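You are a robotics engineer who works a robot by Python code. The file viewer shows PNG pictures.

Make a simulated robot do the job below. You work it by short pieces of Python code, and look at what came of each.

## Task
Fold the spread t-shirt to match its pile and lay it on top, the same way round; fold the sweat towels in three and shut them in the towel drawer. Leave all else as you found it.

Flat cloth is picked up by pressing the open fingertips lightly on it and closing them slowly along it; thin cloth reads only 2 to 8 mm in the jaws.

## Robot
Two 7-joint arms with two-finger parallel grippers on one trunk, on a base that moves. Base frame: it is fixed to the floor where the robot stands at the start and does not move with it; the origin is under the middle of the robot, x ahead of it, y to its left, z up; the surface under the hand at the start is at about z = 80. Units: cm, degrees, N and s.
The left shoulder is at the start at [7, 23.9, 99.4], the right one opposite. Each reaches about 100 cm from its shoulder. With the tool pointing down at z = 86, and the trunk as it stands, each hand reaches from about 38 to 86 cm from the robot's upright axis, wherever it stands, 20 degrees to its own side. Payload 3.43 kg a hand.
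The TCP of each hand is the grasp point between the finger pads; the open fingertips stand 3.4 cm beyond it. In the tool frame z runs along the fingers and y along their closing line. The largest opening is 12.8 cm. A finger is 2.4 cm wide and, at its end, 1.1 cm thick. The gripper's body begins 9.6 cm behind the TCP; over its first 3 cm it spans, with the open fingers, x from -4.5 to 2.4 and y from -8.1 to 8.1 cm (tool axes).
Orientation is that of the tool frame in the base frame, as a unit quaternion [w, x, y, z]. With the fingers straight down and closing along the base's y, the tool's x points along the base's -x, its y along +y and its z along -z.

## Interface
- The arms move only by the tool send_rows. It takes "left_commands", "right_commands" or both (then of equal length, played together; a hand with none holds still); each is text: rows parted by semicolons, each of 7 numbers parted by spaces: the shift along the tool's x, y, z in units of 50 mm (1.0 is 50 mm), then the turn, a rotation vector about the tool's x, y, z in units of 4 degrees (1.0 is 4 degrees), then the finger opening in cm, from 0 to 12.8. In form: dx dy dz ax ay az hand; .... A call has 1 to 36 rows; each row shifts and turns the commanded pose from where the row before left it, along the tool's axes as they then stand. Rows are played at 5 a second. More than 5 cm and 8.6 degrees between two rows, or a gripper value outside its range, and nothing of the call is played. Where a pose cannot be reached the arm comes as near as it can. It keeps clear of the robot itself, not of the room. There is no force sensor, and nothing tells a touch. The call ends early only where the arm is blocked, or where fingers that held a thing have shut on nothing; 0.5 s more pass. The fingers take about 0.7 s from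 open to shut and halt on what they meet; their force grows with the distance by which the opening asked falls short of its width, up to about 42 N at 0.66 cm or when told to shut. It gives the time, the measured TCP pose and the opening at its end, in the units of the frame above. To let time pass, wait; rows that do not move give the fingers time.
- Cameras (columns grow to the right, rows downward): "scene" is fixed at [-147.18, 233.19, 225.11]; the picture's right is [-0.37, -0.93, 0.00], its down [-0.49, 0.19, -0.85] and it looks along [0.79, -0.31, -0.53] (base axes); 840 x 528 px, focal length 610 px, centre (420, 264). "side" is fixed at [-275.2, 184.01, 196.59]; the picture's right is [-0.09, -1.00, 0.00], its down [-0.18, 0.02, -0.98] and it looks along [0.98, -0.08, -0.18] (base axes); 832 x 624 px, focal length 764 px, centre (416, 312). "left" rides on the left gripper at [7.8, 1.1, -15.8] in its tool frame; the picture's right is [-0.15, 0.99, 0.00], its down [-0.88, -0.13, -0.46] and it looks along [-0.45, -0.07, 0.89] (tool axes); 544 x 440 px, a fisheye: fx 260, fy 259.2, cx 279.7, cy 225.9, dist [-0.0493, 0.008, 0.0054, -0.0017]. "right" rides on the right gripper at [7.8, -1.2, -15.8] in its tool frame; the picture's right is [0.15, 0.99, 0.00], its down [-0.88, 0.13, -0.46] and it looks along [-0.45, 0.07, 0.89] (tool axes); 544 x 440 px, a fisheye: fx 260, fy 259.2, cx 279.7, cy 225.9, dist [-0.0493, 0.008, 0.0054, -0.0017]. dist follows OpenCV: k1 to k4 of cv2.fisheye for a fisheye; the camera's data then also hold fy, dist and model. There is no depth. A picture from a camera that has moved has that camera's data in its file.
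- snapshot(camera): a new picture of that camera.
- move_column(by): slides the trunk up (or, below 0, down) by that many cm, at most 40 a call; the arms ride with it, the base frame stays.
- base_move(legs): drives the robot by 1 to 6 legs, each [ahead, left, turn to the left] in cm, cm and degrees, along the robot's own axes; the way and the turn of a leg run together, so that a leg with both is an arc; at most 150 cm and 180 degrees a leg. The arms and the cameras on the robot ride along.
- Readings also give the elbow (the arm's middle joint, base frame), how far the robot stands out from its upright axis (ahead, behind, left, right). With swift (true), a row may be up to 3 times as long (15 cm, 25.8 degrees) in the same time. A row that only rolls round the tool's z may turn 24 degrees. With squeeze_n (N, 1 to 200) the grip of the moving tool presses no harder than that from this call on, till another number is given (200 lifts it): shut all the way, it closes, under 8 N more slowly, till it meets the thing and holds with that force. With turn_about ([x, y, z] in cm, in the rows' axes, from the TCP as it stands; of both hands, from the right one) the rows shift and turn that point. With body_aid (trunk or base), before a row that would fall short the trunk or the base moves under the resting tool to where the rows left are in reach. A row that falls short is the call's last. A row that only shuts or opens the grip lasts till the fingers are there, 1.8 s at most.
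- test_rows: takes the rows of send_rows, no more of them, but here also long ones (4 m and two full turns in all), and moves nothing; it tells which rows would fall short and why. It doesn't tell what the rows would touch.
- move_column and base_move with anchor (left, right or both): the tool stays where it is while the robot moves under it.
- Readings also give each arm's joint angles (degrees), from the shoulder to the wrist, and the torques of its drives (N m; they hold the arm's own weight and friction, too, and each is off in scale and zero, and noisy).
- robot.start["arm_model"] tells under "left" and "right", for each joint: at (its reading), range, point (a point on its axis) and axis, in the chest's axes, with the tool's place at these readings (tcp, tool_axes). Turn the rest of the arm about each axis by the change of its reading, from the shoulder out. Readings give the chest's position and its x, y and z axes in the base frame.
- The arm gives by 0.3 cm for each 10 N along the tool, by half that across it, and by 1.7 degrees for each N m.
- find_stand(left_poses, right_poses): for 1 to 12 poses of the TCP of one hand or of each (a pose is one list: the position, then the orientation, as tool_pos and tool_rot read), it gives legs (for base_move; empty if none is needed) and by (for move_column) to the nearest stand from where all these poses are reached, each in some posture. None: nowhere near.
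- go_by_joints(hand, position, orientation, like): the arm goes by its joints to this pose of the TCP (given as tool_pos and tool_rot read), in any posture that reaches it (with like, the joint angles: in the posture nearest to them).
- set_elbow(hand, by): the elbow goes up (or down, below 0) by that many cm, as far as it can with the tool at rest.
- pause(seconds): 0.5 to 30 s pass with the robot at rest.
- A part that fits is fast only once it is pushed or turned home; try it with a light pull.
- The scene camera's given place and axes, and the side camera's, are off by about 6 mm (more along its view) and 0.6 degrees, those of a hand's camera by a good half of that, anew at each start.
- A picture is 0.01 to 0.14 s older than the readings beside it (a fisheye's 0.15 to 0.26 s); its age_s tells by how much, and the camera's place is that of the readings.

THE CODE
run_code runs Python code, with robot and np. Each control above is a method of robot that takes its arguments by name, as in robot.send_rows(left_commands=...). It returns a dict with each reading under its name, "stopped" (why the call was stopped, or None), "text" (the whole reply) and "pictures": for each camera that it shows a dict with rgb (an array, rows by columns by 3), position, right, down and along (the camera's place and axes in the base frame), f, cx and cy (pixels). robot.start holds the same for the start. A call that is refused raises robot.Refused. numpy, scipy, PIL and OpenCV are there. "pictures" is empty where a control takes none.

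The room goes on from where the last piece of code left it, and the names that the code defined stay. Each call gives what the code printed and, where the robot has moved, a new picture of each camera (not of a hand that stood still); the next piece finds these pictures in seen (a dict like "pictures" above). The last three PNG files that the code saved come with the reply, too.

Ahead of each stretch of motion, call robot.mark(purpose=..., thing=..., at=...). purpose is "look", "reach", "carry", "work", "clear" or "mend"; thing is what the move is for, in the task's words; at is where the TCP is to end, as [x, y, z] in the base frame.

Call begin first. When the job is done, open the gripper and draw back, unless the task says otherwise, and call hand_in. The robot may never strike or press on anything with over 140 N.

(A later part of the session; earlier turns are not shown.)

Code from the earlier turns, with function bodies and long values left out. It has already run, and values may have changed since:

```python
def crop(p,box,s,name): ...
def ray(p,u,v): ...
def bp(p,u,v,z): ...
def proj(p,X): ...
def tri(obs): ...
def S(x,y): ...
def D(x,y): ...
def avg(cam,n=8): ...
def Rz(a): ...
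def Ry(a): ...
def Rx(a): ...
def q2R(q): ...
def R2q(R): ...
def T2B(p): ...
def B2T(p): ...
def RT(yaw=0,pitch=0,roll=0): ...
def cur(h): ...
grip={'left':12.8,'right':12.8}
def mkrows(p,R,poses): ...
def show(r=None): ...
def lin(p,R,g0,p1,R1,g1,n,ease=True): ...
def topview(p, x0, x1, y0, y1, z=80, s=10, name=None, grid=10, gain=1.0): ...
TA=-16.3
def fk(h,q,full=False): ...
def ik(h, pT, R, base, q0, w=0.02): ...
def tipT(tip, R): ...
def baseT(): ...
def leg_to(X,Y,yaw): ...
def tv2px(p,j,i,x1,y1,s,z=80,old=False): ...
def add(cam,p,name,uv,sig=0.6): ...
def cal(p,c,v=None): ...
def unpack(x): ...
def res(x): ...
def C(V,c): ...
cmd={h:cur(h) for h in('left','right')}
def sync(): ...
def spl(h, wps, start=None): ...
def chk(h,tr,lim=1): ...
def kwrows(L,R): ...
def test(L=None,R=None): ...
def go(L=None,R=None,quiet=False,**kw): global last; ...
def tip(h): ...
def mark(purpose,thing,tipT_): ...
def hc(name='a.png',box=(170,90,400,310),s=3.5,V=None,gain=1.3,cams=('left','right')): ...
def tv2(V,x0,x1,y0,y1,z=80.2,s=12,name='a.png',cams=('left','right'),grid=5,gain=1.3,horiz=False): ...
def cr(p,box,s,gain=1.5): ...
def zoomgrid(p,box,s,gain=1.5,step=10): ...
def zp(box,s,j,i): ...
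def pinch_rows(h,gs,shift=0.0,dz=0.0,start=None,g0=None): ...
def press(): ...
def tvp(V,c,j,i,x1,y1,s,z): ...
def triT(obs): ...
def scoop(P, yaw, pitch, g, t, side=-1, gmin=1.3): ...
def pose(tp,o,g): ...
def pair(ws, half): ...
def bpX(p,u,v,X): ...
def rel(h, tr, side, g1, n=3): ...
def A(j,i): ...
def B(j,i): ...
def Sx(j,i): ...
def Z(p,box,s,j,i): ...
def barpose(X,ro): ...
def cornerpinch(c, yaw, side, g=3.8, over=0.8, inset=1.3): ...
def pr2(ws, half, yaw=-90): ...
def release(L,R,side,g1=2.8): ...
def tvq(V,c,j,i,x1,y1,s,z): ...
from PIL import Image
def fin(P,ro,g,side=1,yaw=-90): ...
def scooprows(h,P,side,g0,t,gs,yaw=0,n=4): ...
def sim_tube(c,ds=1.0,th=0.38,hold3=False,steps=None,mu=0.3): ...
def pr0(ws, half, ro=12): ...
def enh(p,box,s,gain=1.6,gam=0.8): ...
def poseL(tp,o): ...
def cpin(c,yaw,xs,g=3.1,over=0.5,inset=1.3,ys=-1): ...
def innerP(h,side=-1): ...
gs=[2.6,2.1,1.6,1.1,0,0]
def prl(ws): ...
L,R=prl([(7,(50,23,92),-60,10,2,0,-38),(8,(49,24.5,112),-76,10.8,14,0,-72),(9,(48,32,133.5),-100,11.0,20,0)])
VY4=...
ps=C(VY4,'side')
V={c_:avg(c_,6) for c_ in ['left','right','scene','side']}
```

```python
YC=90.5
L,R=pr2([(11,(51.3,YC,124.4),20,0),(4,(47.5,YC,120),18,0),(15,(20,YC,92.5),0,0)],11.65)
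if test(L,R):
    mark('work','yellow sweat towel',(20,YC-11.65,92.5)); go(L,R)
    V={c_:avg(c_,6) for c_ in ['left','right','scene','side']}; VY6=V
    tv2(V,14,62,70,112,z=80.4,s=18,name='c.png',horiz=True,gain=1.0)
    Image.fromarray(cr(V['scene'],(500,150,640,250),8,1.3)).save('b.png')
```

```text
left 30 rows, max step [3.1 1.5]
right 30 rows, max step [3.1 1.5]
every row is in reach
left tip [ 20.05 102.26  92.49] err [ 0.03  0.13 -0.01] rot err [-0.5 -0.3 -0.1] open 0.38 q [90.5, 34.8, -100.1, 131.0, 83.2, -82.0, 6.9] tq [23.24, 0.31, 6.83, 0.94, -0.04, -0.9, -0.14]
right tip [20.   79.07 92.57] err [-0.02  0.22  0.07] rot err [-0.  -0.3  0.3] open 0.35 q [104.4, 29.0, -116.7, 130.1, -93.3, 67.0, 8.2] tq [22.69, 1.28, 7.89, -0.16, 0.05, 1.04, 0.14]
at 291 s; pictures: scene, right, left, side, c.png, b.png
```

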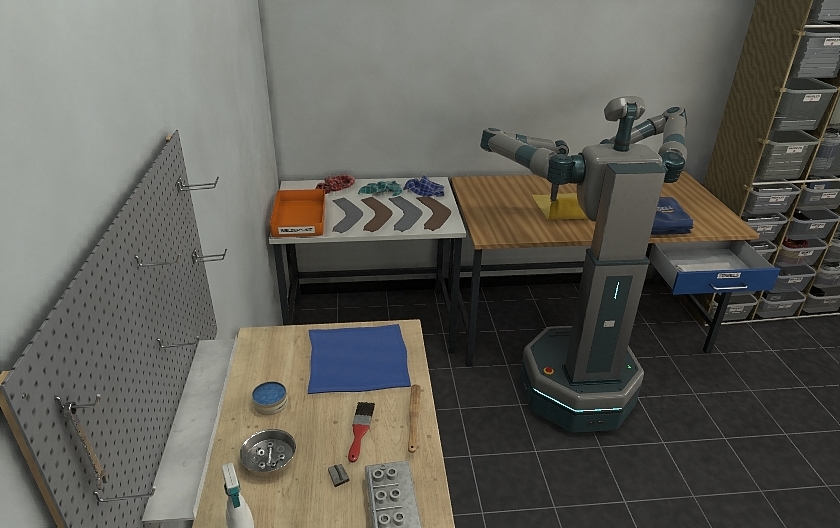

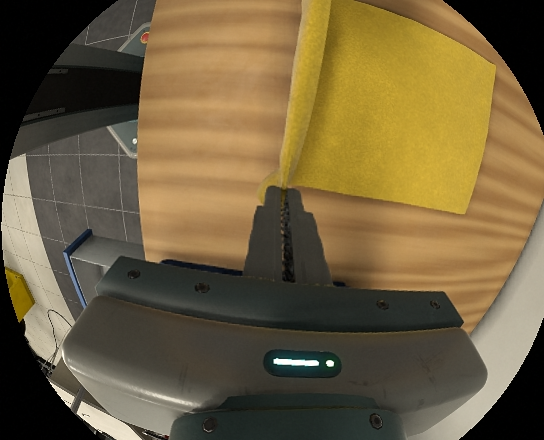

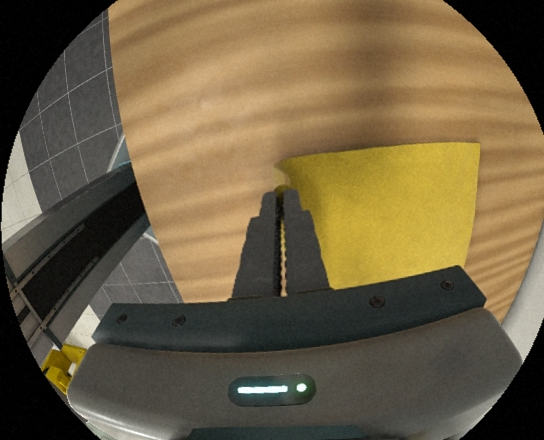

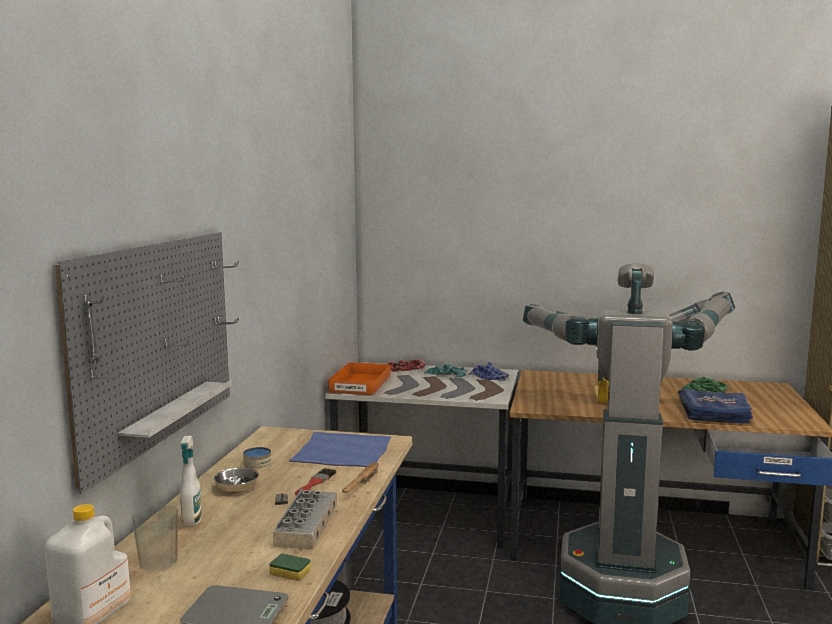

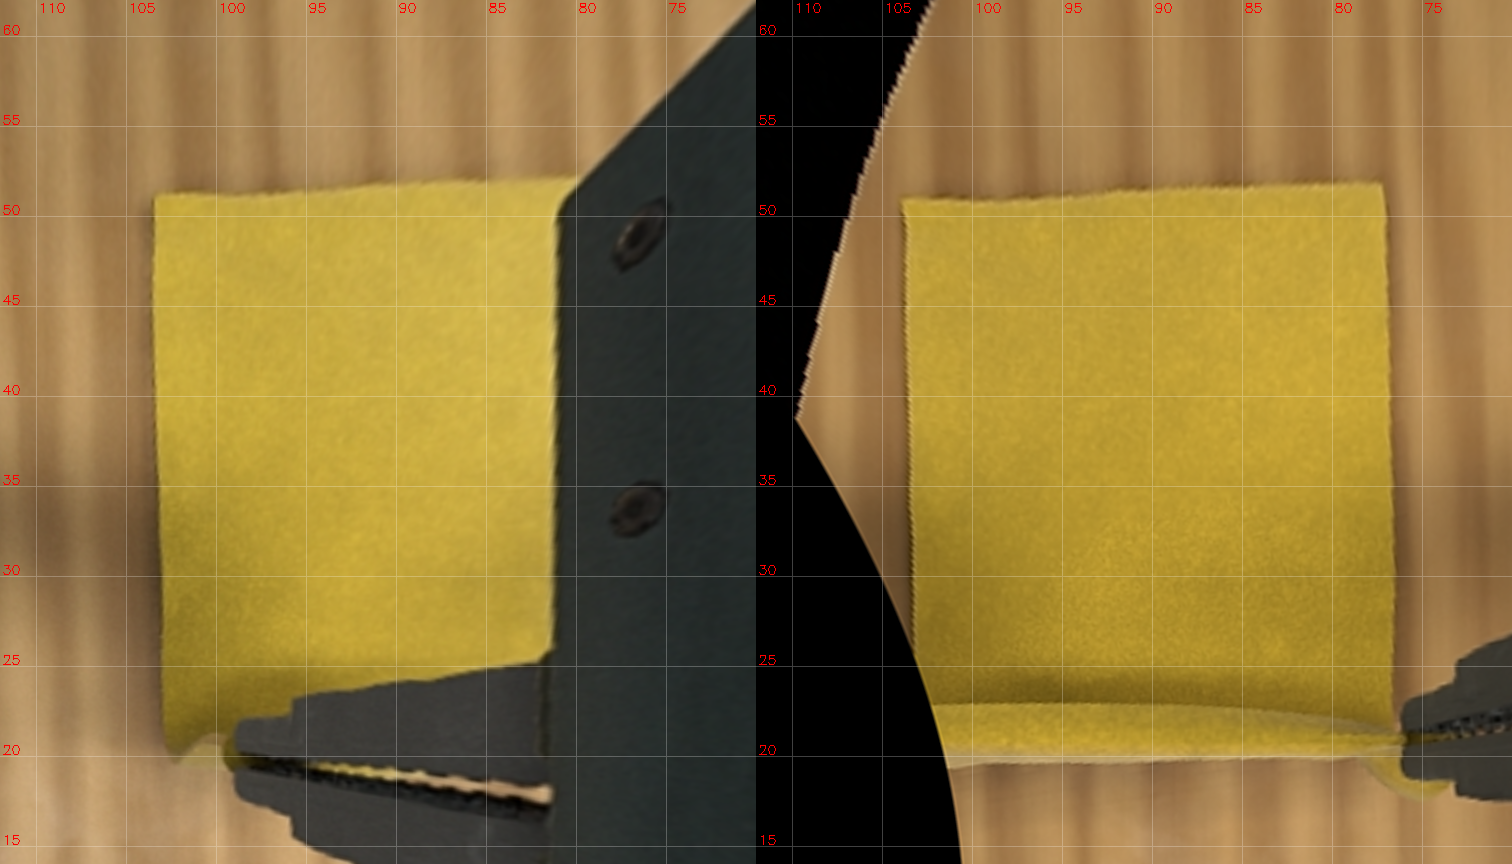

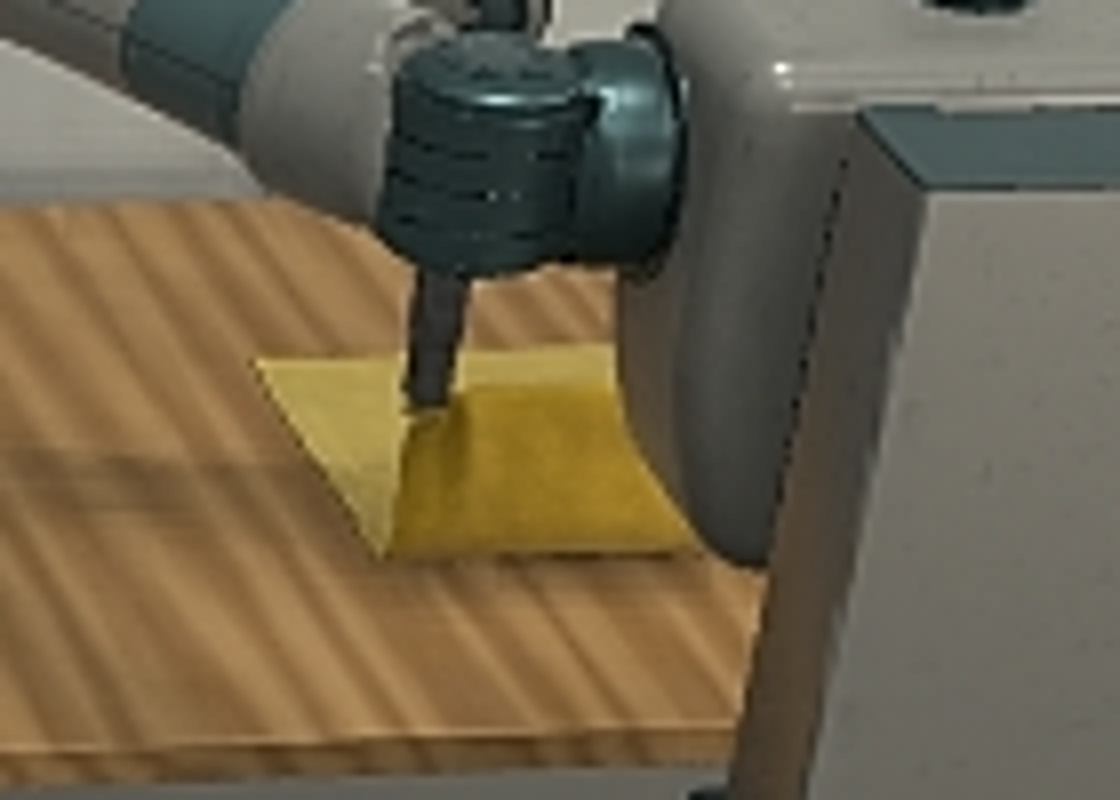

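```python
YC=90.3
L,R=pr2([(6,(24.8,YC,88.3),-16,0),(7,(30.7,YC,82.4),-38,0)],11.45)
L1,R1,tl,tr_=release(L,R,1)
mark('work','yellow sweat towel',(30.7,YC-11.45,82.4))
if test(L+L1,R+R1): go(L+L1,R+R1)
L=spl('left',[(4,tl+[4.5,0,2.2],(-90,0,-34),2.8),(7,(46.5,102.2,86),(-90,0,-8),3.1)])
R=spl('right',[(4,tr_+[4.5,0,2.2],(-90,0,-34),2.8),(7,(47,78.6,86),(-90,0,-8),3.1)])
if test(L,R):
    mark('reach','yellow sweat towel',(49.7,78.5,80.05)); go(L,R)
    V={c_:avg(c_,6) for c_ in ['left','right','scene']}; VY7=V
    tv2(V,14,58,70,110,z=80.6,s=20,name='c.png',horiz=True,gain=1.0)
    Image.fromarray(cr(V['scene'],(500,150,640,250),8,1.3)).save('b.png')
```

```text
left 16 rows, max step [1.7 3.8]
right 16 rows, max step [1.7 3.8]
every row is in reach
left tip [ 29.92 101.82  83.04] err [ 0.05  0.06 -0.01] rot err [ 0.2  0.  -0. ] open 2.84 q [77.0, 18.5, -100.5, 67.3, 112.6, -97.0, -41.5] tq [29.99, -1.14, 7.72, 0.34, 0.38, -0.51, -0.12]
right tip [29.86 78.87 83.06] err [-0.    0.01  0.  ] rot err [ 0.1  0.1 -0.1] open 2.84 q [83.0, 16.0, -112.9, 66.6, -57.8, 90.5, -45.6] tq [30.04, 0.9, 8.73, -0.9, 0.42, 0.75, 0.1]
left 11 rows, max step [1.9 4.7]
right 11 rows, max step [2.  4.7]
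every row is in reach
left tip [ 46.63 102.2   86.01] err [ 0.13 -0.01  0.01] rot err [0.2 0.  0.1] open 3.14 q [85.0, 17.0, -101.1, 62.6, 97.0, -82.1, -44.6] tq [33.17, -0.33, 7.77, -0.18, -0.04, -0.04, -0.08]
right tip [47.01 78.62 86.01] err [0.01 0.02 0.01] rot err [0.  0.  0.1] open 3.14 q [90.3, 13.8, -113.6, 60.3, -72.0, 75.5, -47.9] tq [32.53, 1.32, 8.43, -1.75, -0.1, 0.21, 0.19]
at 299 s; pictures: scene, right, left, side, c.png, b.png
```

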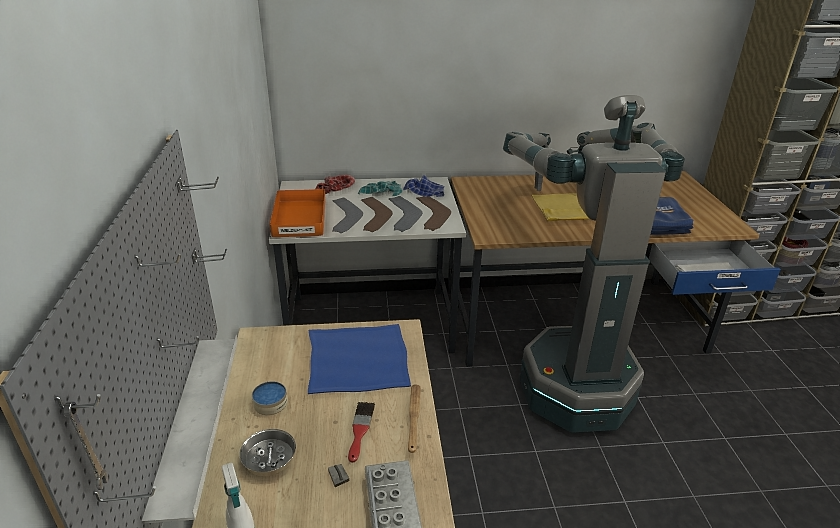

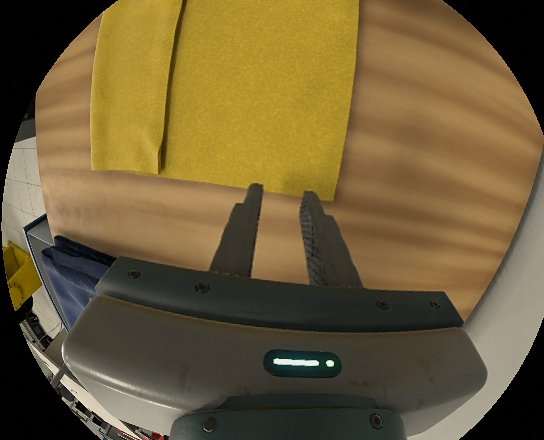

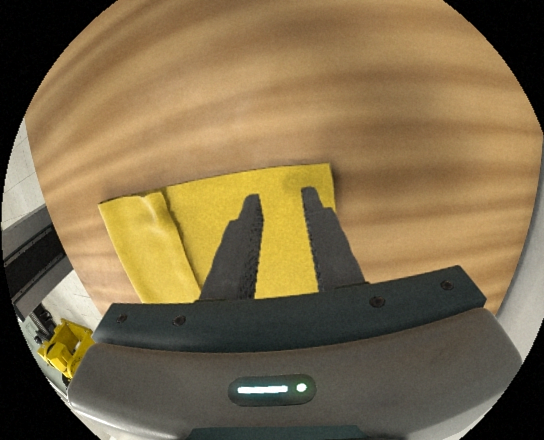

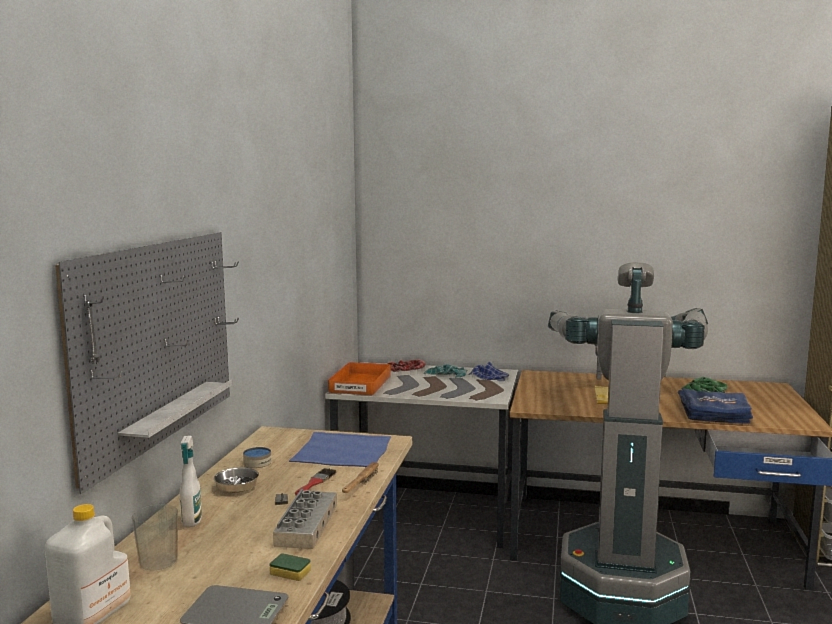

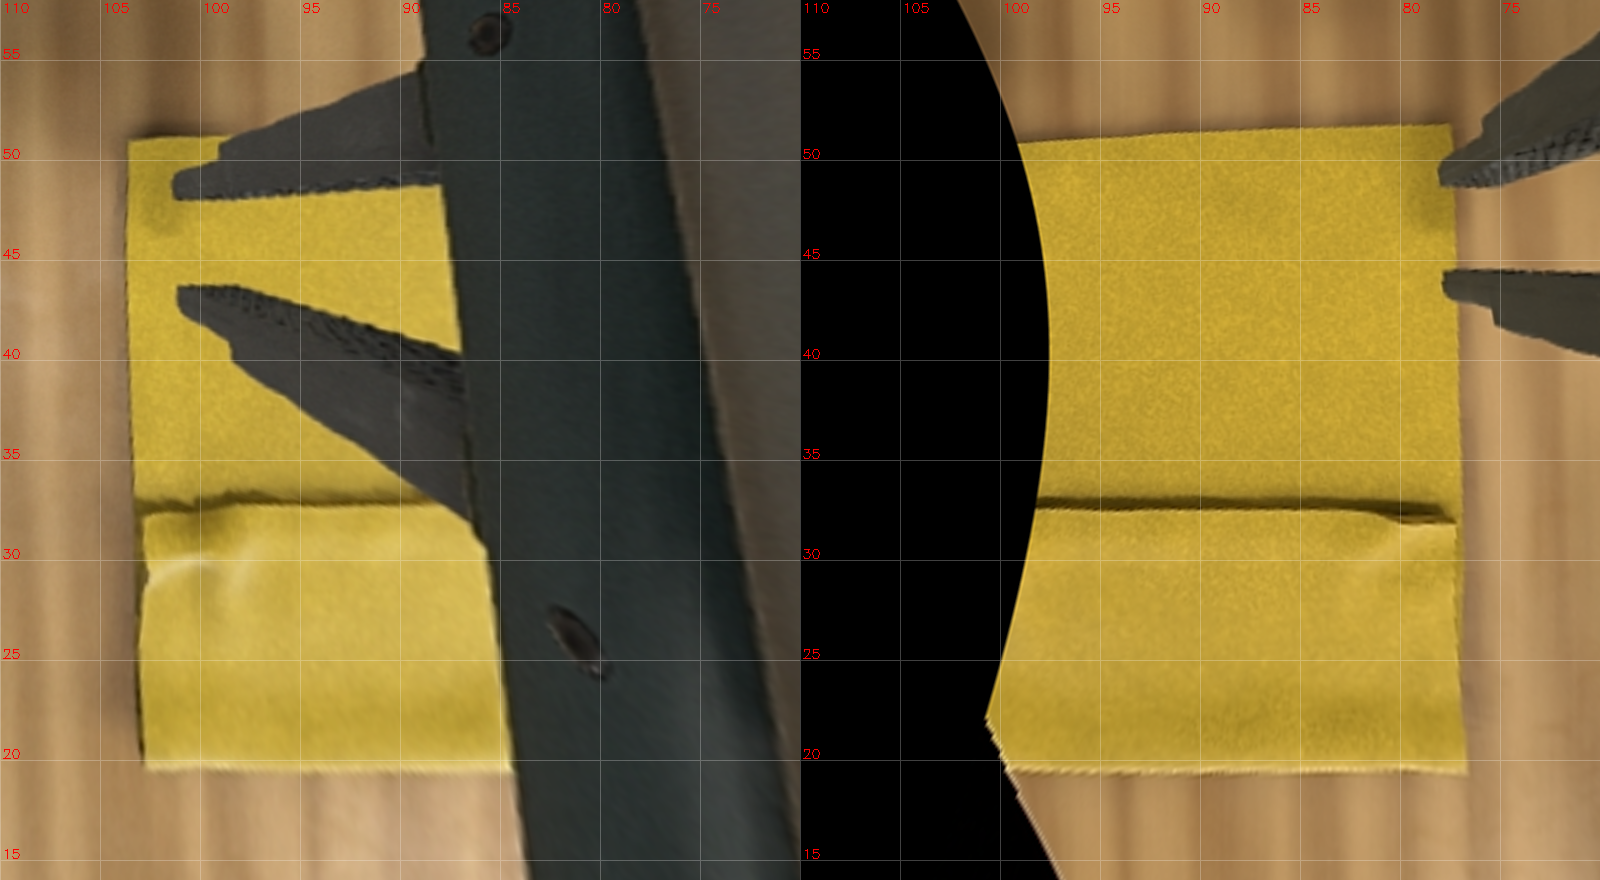

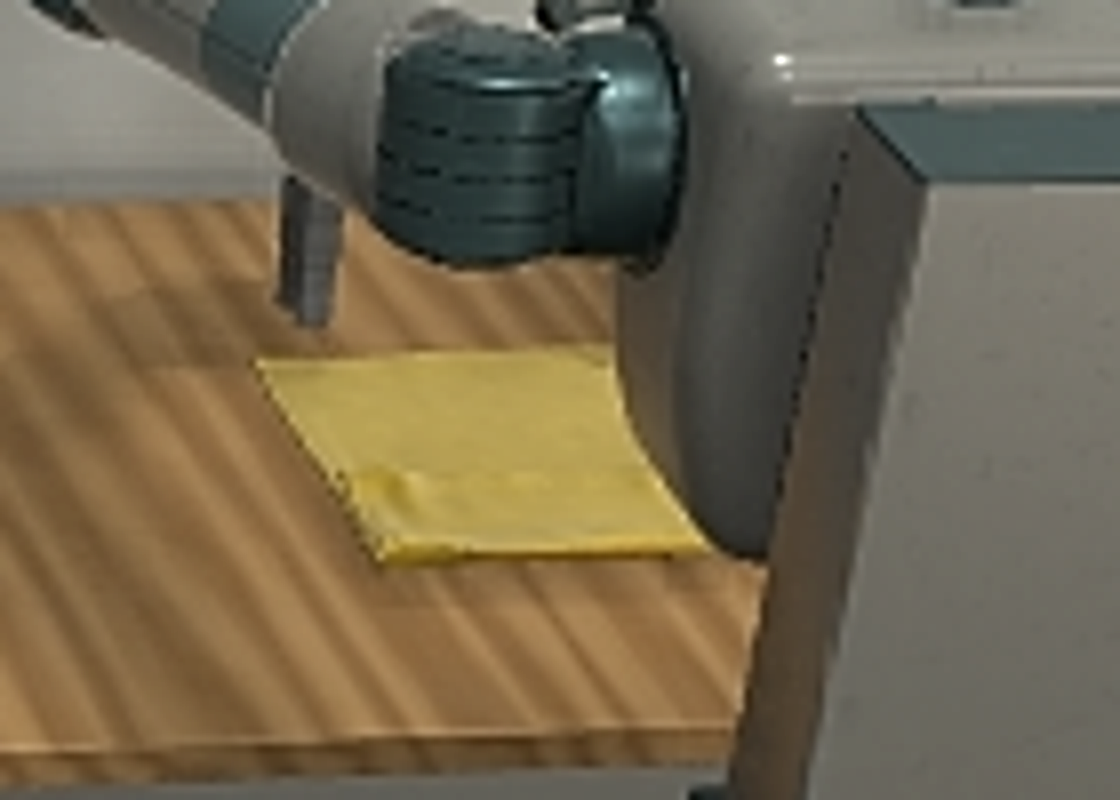

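```python
tv2(V,44,56,98,108,z=80.4,s=60,name='a.png',cams=('left',),grid=1,gain=1.0);tv2(V,44,56,73,83,z=80.4,s=60,name='b.png',cams=('right',),grid=1,gain=1.0)
a=cpin((51.05,103.55),-90,-1,over=0.55);c=cpin((51.75,77.4),-90,1,over=0.55);print(a,c)
L=spl('left',[(4,(a[0]-0.1,a[1],81.8),(-90,0,0),3.1),(3,(a[0]-0.1,a[1],80.05),(-90,0,0),3.1)])
R=spl('right',[(4,(c[0],c[1],81.8),(-90,0,0),3.1),(3,(c[0],c[1],80.05),(-90,0,0),3.1)])
if test(L,R):
    go(L,R); print(press())
    V={c_:avg(c_,6) for c_ in ['left','right']}
    hc('c.png',box=(190,110,370,290),s=5,V=V,gain=1.1)
```

```text
[ 48.95 102.25] [49.65 78.7 ]
left 7 rows, max step [1.4 2.5]
right 7 rows, max step [1.4 2.5]
every row is in reach
left tip [ 48.92 102.29  80.44] err [0.09 0.05 0.39] rot err [-0.   0.3  0. ] open 2.87 q [80.5, 17.0, -102.2, 62.3, 88.8, -72.5, -43.1] tq [26.56, -1.28, 5.71, -0.41, -0.24, 0.19, -0.12]
right tip [49.62 78.7  80.35] err [-0.01  0.    0.3 ] rot err [0.  0.3 0. ] open 2.87 q [86.4, 12.5, -116.8, 58.6, -78.0, 64.9, -46.1] tq [27.25, 0.1, 6.88, -2.01, -0.31, -0.03, 0.07]
[np.float64(0.39), np.float64(0.3)]
at 301 s; pictures: scene, right, left, side, a.png, b.png, c.png
```

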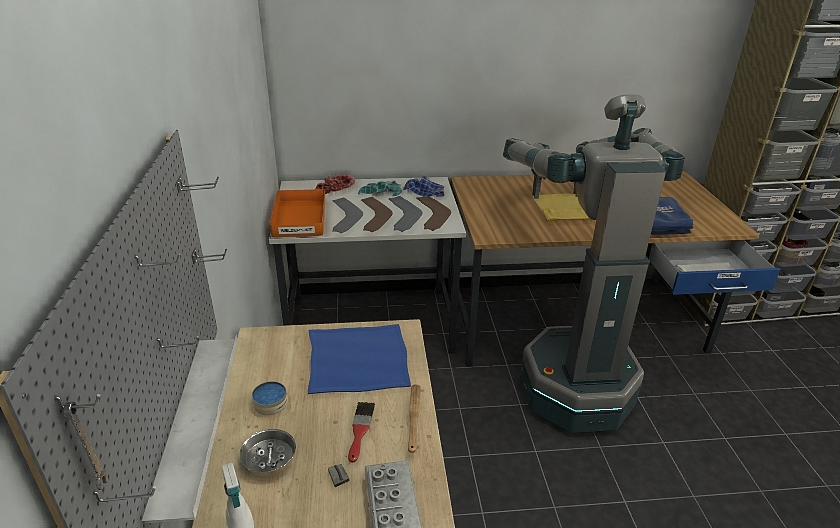

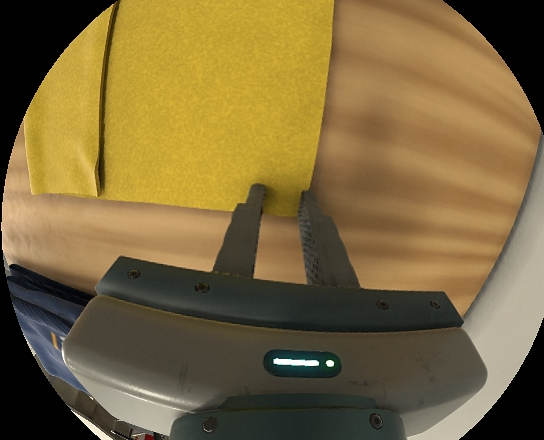

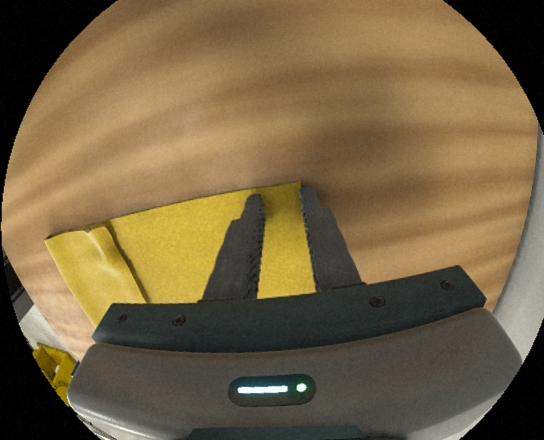

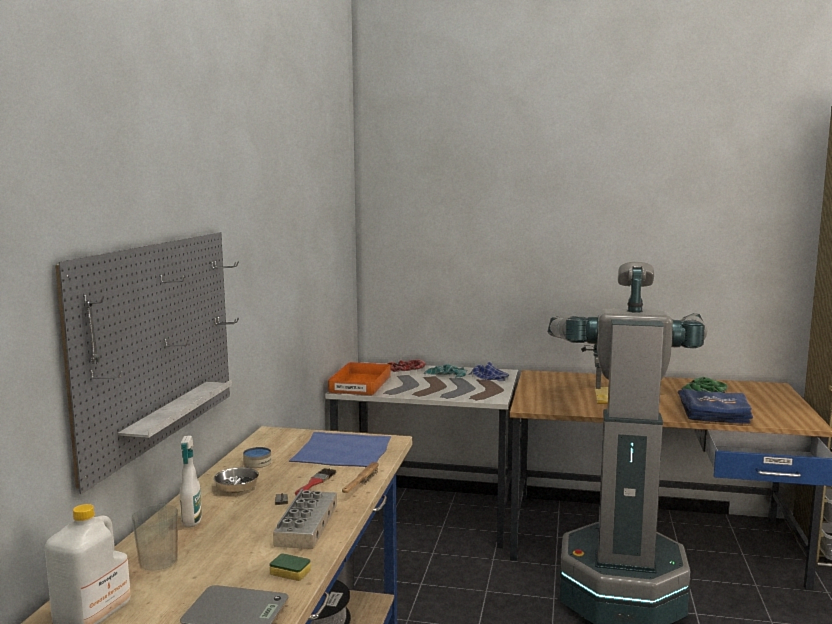

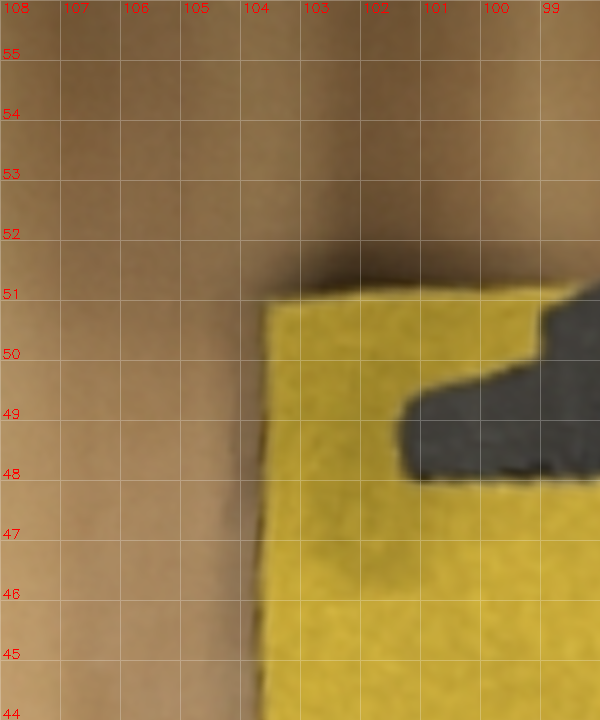

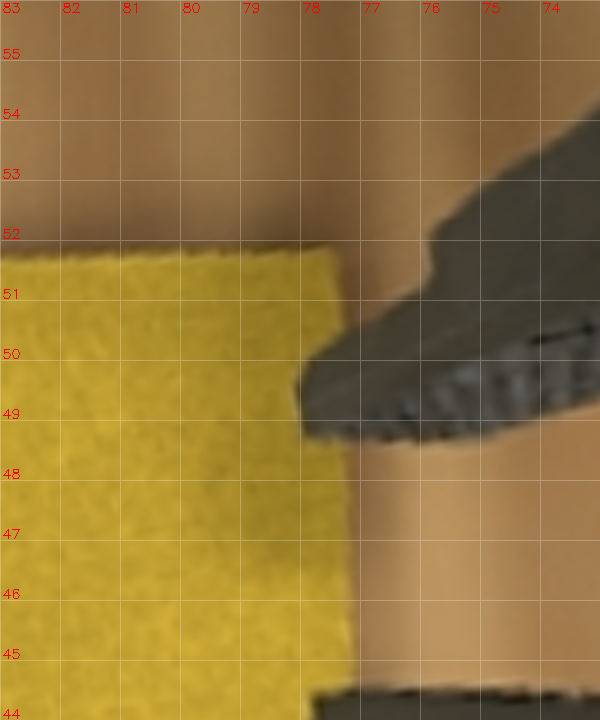

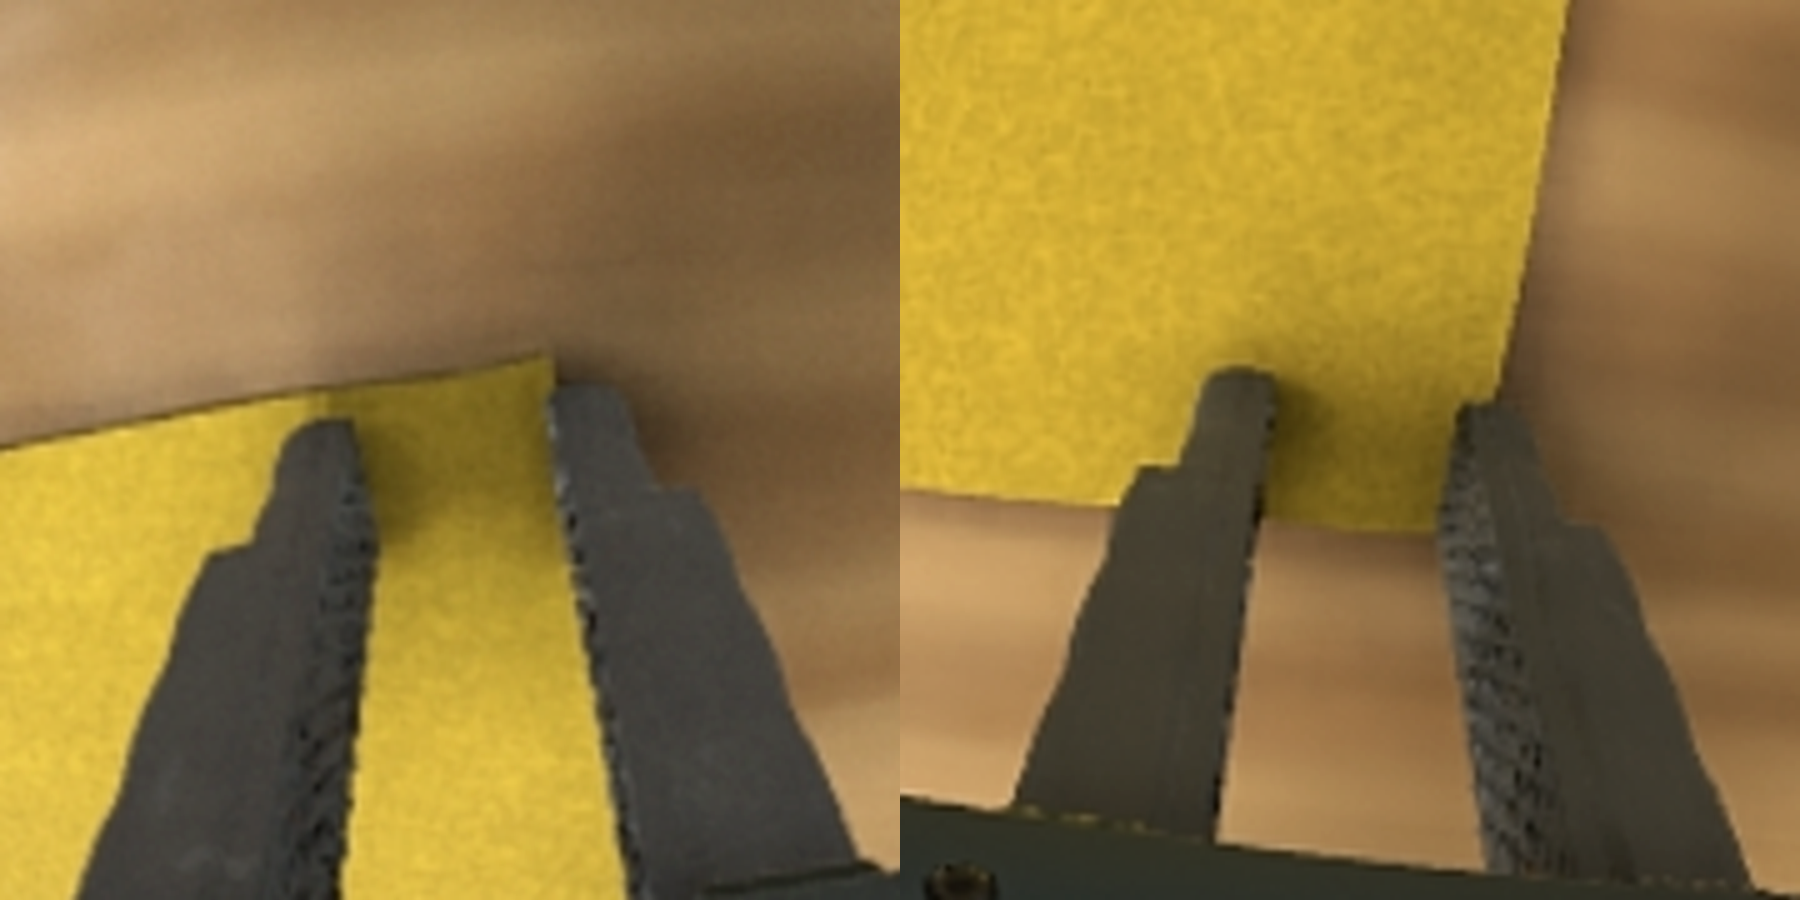

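```python
gs=[2.5,2.0,1.5,1.1,0,0]
grip['left']=grip['right']=2.87
L=scooprows('left',innerP('left')+[0,0,0.05],-1,2.87,0.25,gs,yaw=-90,n=1)[1:]
R=[(cmd['right'][0],cmd['right'][1],2.87)]+pinch_rows('right',gs,-1)
if test(L,R):
    go(L,R); print(press())
    V={c_:avg(c_,6) for c_ in ['left','right']}
    hc('c.png',box=(190,110,370,290),s=5,V=V,gain=1.1)
```

```text
left 7 rows, max step [0.2 3.6]
right 7 rows, max step [0.3 0. ]
every row is in reach
left tip [ 48.3  102.25  80.45] err [0.22 0.02 0.42] rot err [-0.4 -0.4  0.2] open 0.41 q [79.7, 14.7, -100.6, 55.9, 92.9, -77.2, -48.2] tq [25.82, -1.29, 4.48, 0.13, 0.2, -0.63, -0.07]
right tip [48.73 78.75 80.37] err [0.13 0.04 0.32] rot err [-0.1 -0.6 -0.1] open 0.04 q [87.3, 14.0, -117.5, 63.3, -79.6, 63.2, -42.6] tq [25.65, 0.64, 6.09, -0.26, 0.2, 0.61, 0.2]
[np.float64(0.42), np.float64(0.32)]
at 302 s; pictures: scene, right, left, side, c.png
```

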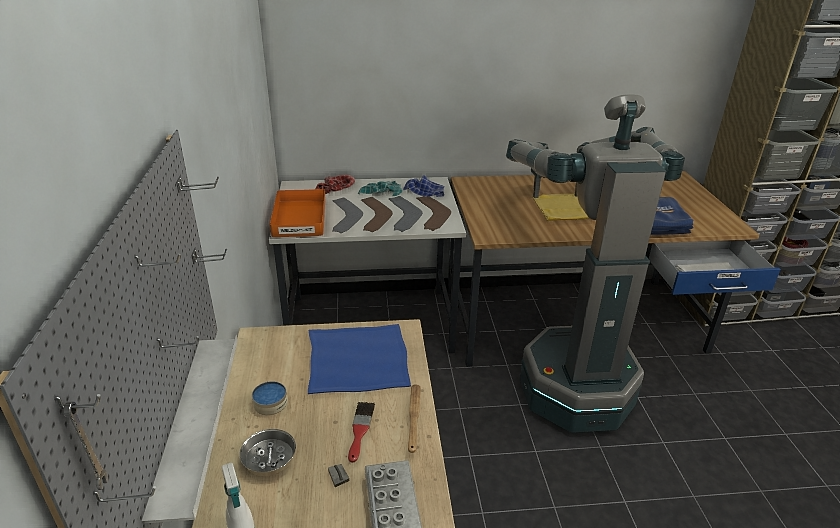

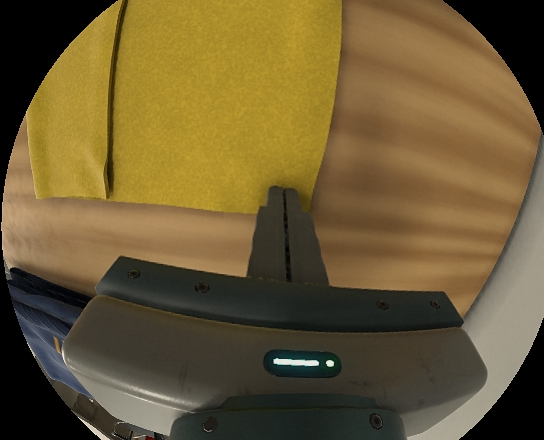

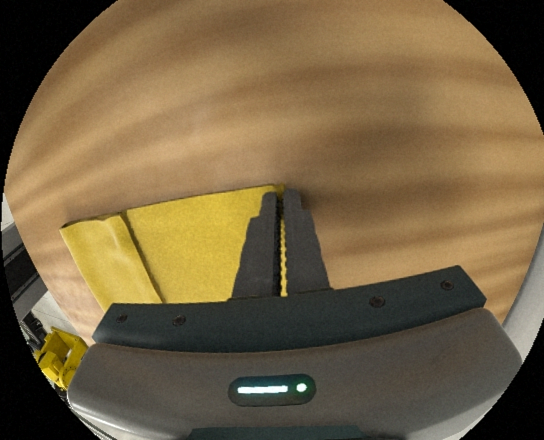

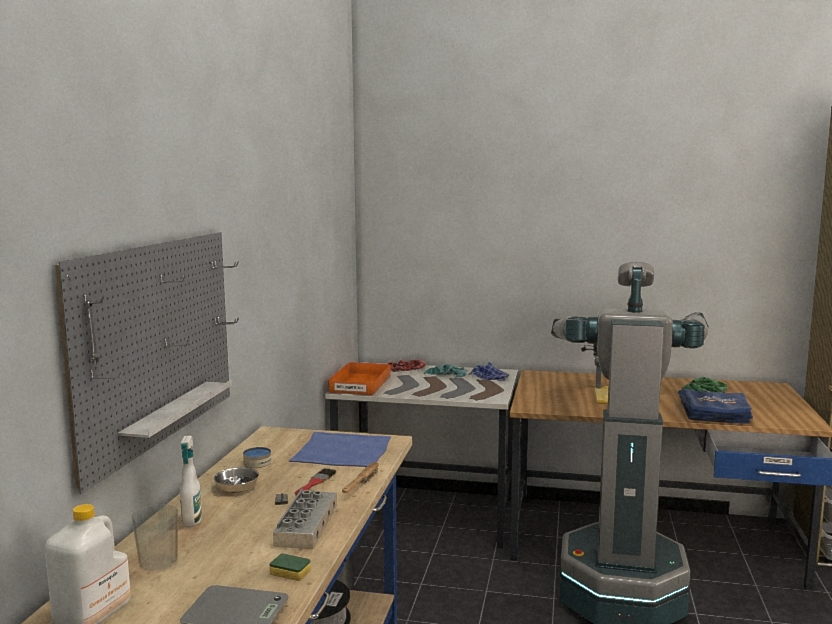

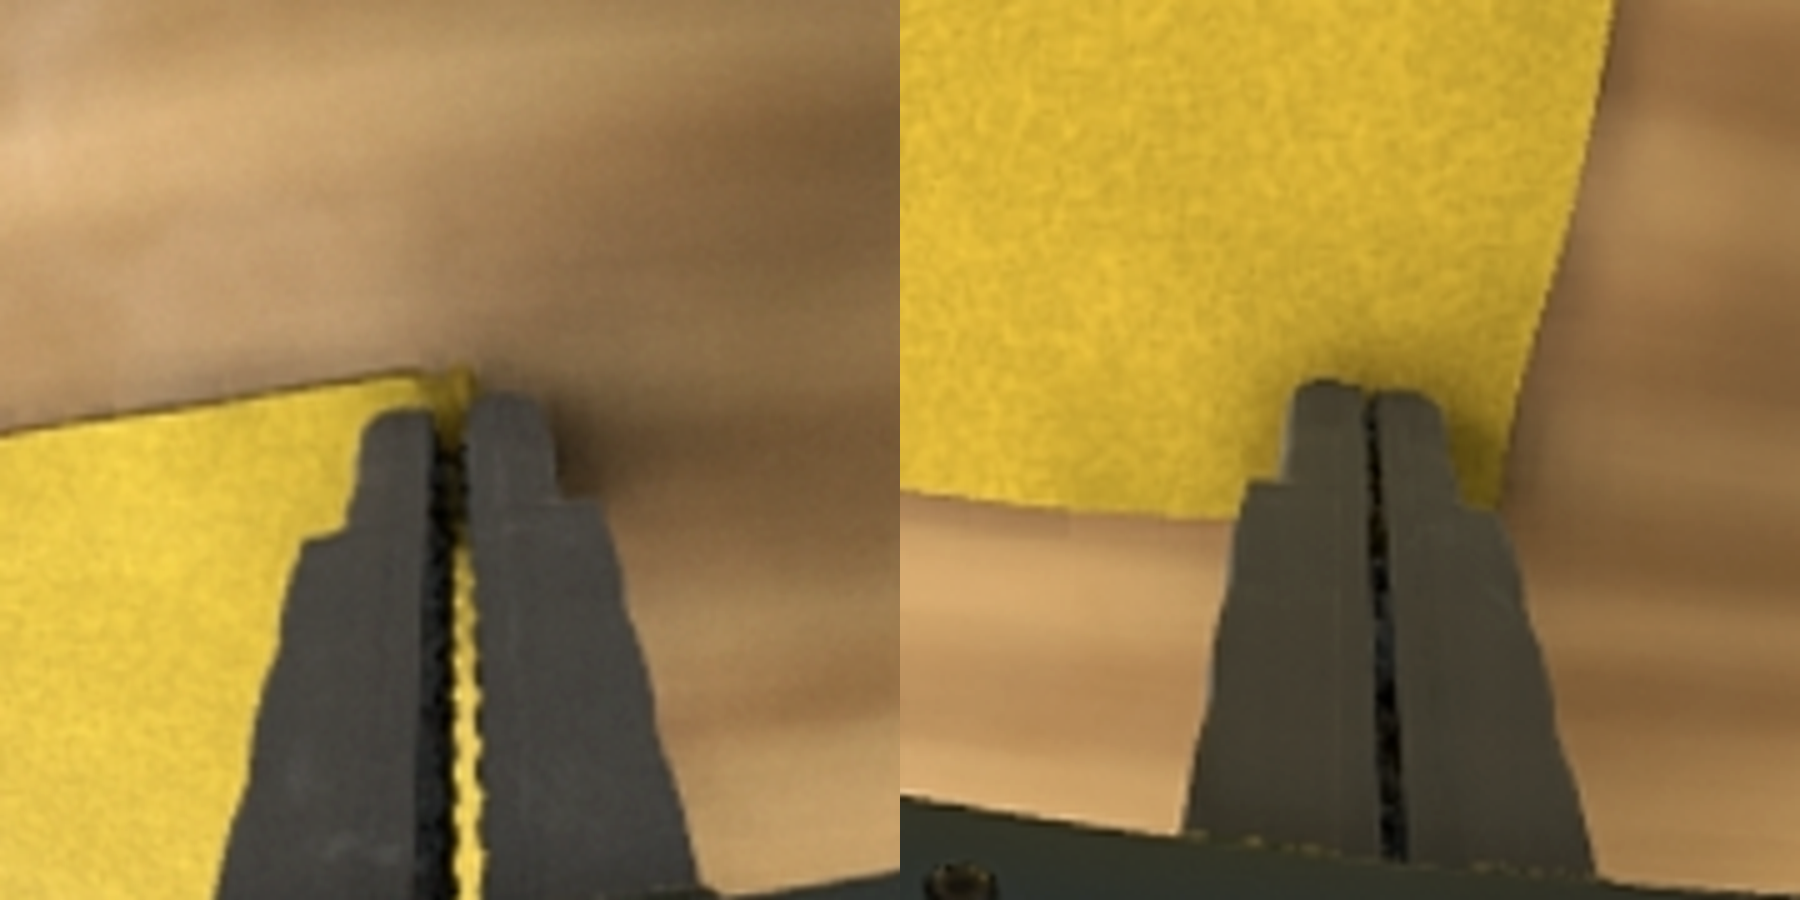

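```python
pR=C(V,'right'); e=B2T(bp(pR,190+1510/5-0.5,110+460/5-0.5,80.4)); s_=B2T(bp(pR,190+1230/5-0.5,110+520/5-0.5,80.4)); print(e.round(2),s_.round(2))
P=np.array([e[0]-2.9,s_[1]+1.3,80.1]); g0=3.6; t=0.35
tp,o=scoop(P,-90,0,g0,t,-1)
t0=tip('right')
R=spl('right',[(2,t0+[0,0,1.2],(-90,0,-1),0),(3,tp+[0,0,1.5],o,g0),(3,tp,o,g0)])
gs=[3.1,2.6,2.1,1.6,1.1,0,0]; lag=[g0]+gs[:-1]
R.append(R[-1])
for g,l in zip(gs,lag):
    tp,o=scoop(P,-90,0,max(0.5*(g+l),1.3),t,-1); R.append(pose(tp,o,g))
if test(None,R):
    mark('mend','yellow sweat towel',P); go(None,R); print(press())
    V={c_:avg(c_,6) for c_ in ['left','right']}
    hc('c.png',box=(190,110,370,290),s=5,V=V,gain=1.1)
    tv2(V,14,58,70,110,z=80.6,s=20,name='b.png',horiz=True,gain=1.0)
```

```text
[71.83 82.61 80.4 ] [63.75 79.81 80.4 ]
right 16 rows, max step [9.6 1.4]
right hand would fall short: row 4, 5, 6, 7, 8, 9, 10, 11, 12, 13, 14, 15, 16 (row 4: the arm is stretched; short by 9.0 cm and 2.0 degrees; no clear posture reaches the last pose from here; it does with the base 30.0 cm ahead and 0.0 to the left; with body_aid the robot looks for a place from which the rows are in reach)
at 302 s; pictures: scene, side
```

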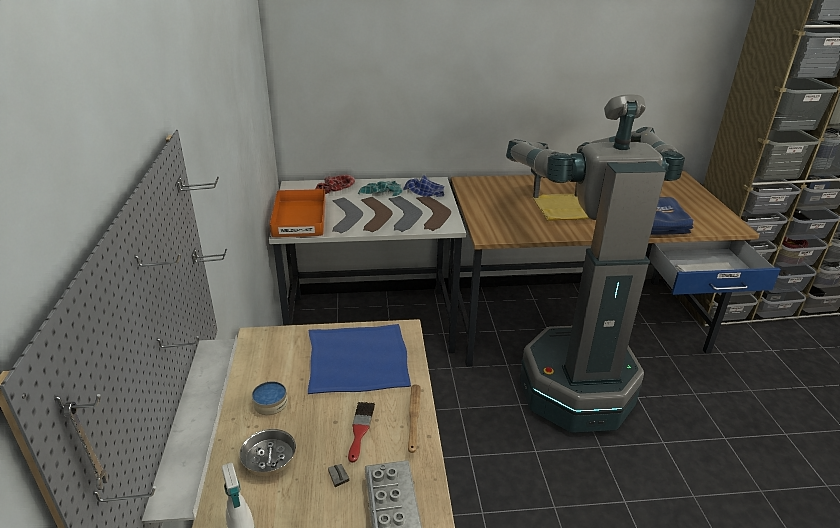

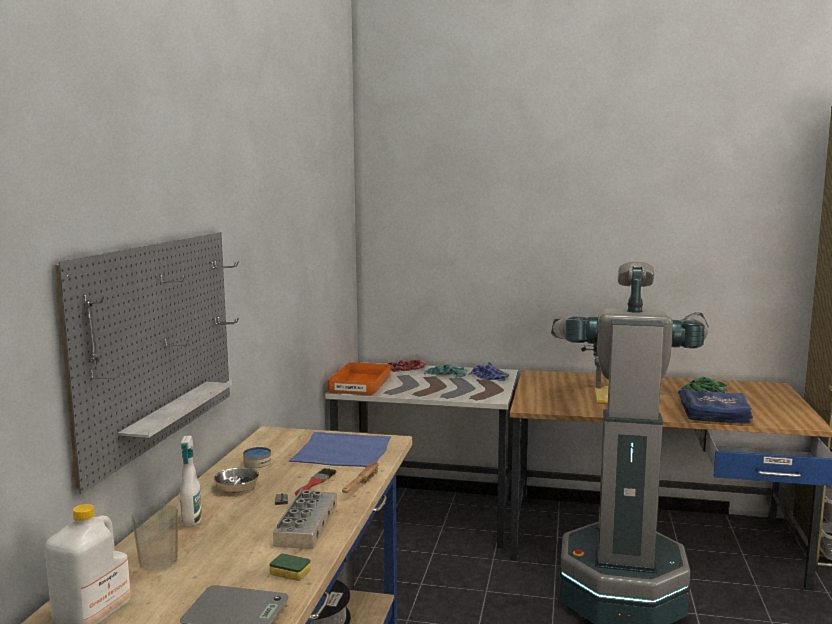

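```python
e=B2T(bp(pR,190+610/5-0.5,110+460/5-0.5,80.4)); s_=B2T(bp(pR,190+330/5-0.5,110+520/5-0.5,80.4)); print(e.round(2),s_.round(2))
assert 50<e[0]<52 and 76.5<s_[1]<78.5
P=np.array([e[0]-2.9,s_[1]+1.3,80.1]); g0=3.6; t=0.35
tp,o=scoop(P,-90,0,g0,t,-1)
t0=tip('right')
R=spl('right',[(2,t0+[0,0,1.2],(-90,0,-1),0),(3,tp+[0,0,1.5],o,g0),(3,tp,o,g0)])
gs=[3.1,2.6,2.1,1.6,1.1,0,0]; lag=[g0]+gs[:-1]
R.append(R[-1])
for g,l in zip(gs,lag):
    tp,o=scoop(P,-90,0,max(0.5*(g+l),1.3),t,-1); R.append(pose(tp,o,g))
if test(None,R):
    mark('mend','yellow sweat towel',P); go(None,R); print(press())
    V={c_:avg(c_,6) for c_ in ['left','right']}
    hc('c.png',box=(190,110,370,290),s=5,V=V,gain=1.1)
    tv2(V,14,58,70,110,z=80.6,s=20,name='b.png',horiz=True,gain=1.0)
```

```text
[51.19 79.02 80.4 ] [46.79 77.34 80.4 ]
right 16 rows, max step [0.8 1.4]
every row is in reach
right tip [49.14 78.73 80.39] err [0.19 0.08 0.39] rot err [ 0.1 -0.3 -0.2] open 0.39 q [83.6, 8.4, -113.7, 45.6, -71.9, 74.5, -55.7] tq [26.38, 0.28, 5.88, -1.22, 0.04, 0.53, 0.09]
[np.float64(0.42), np.float64(0.39)]
at 306 s; pictures: scene, right, side, c.png, b.png
```

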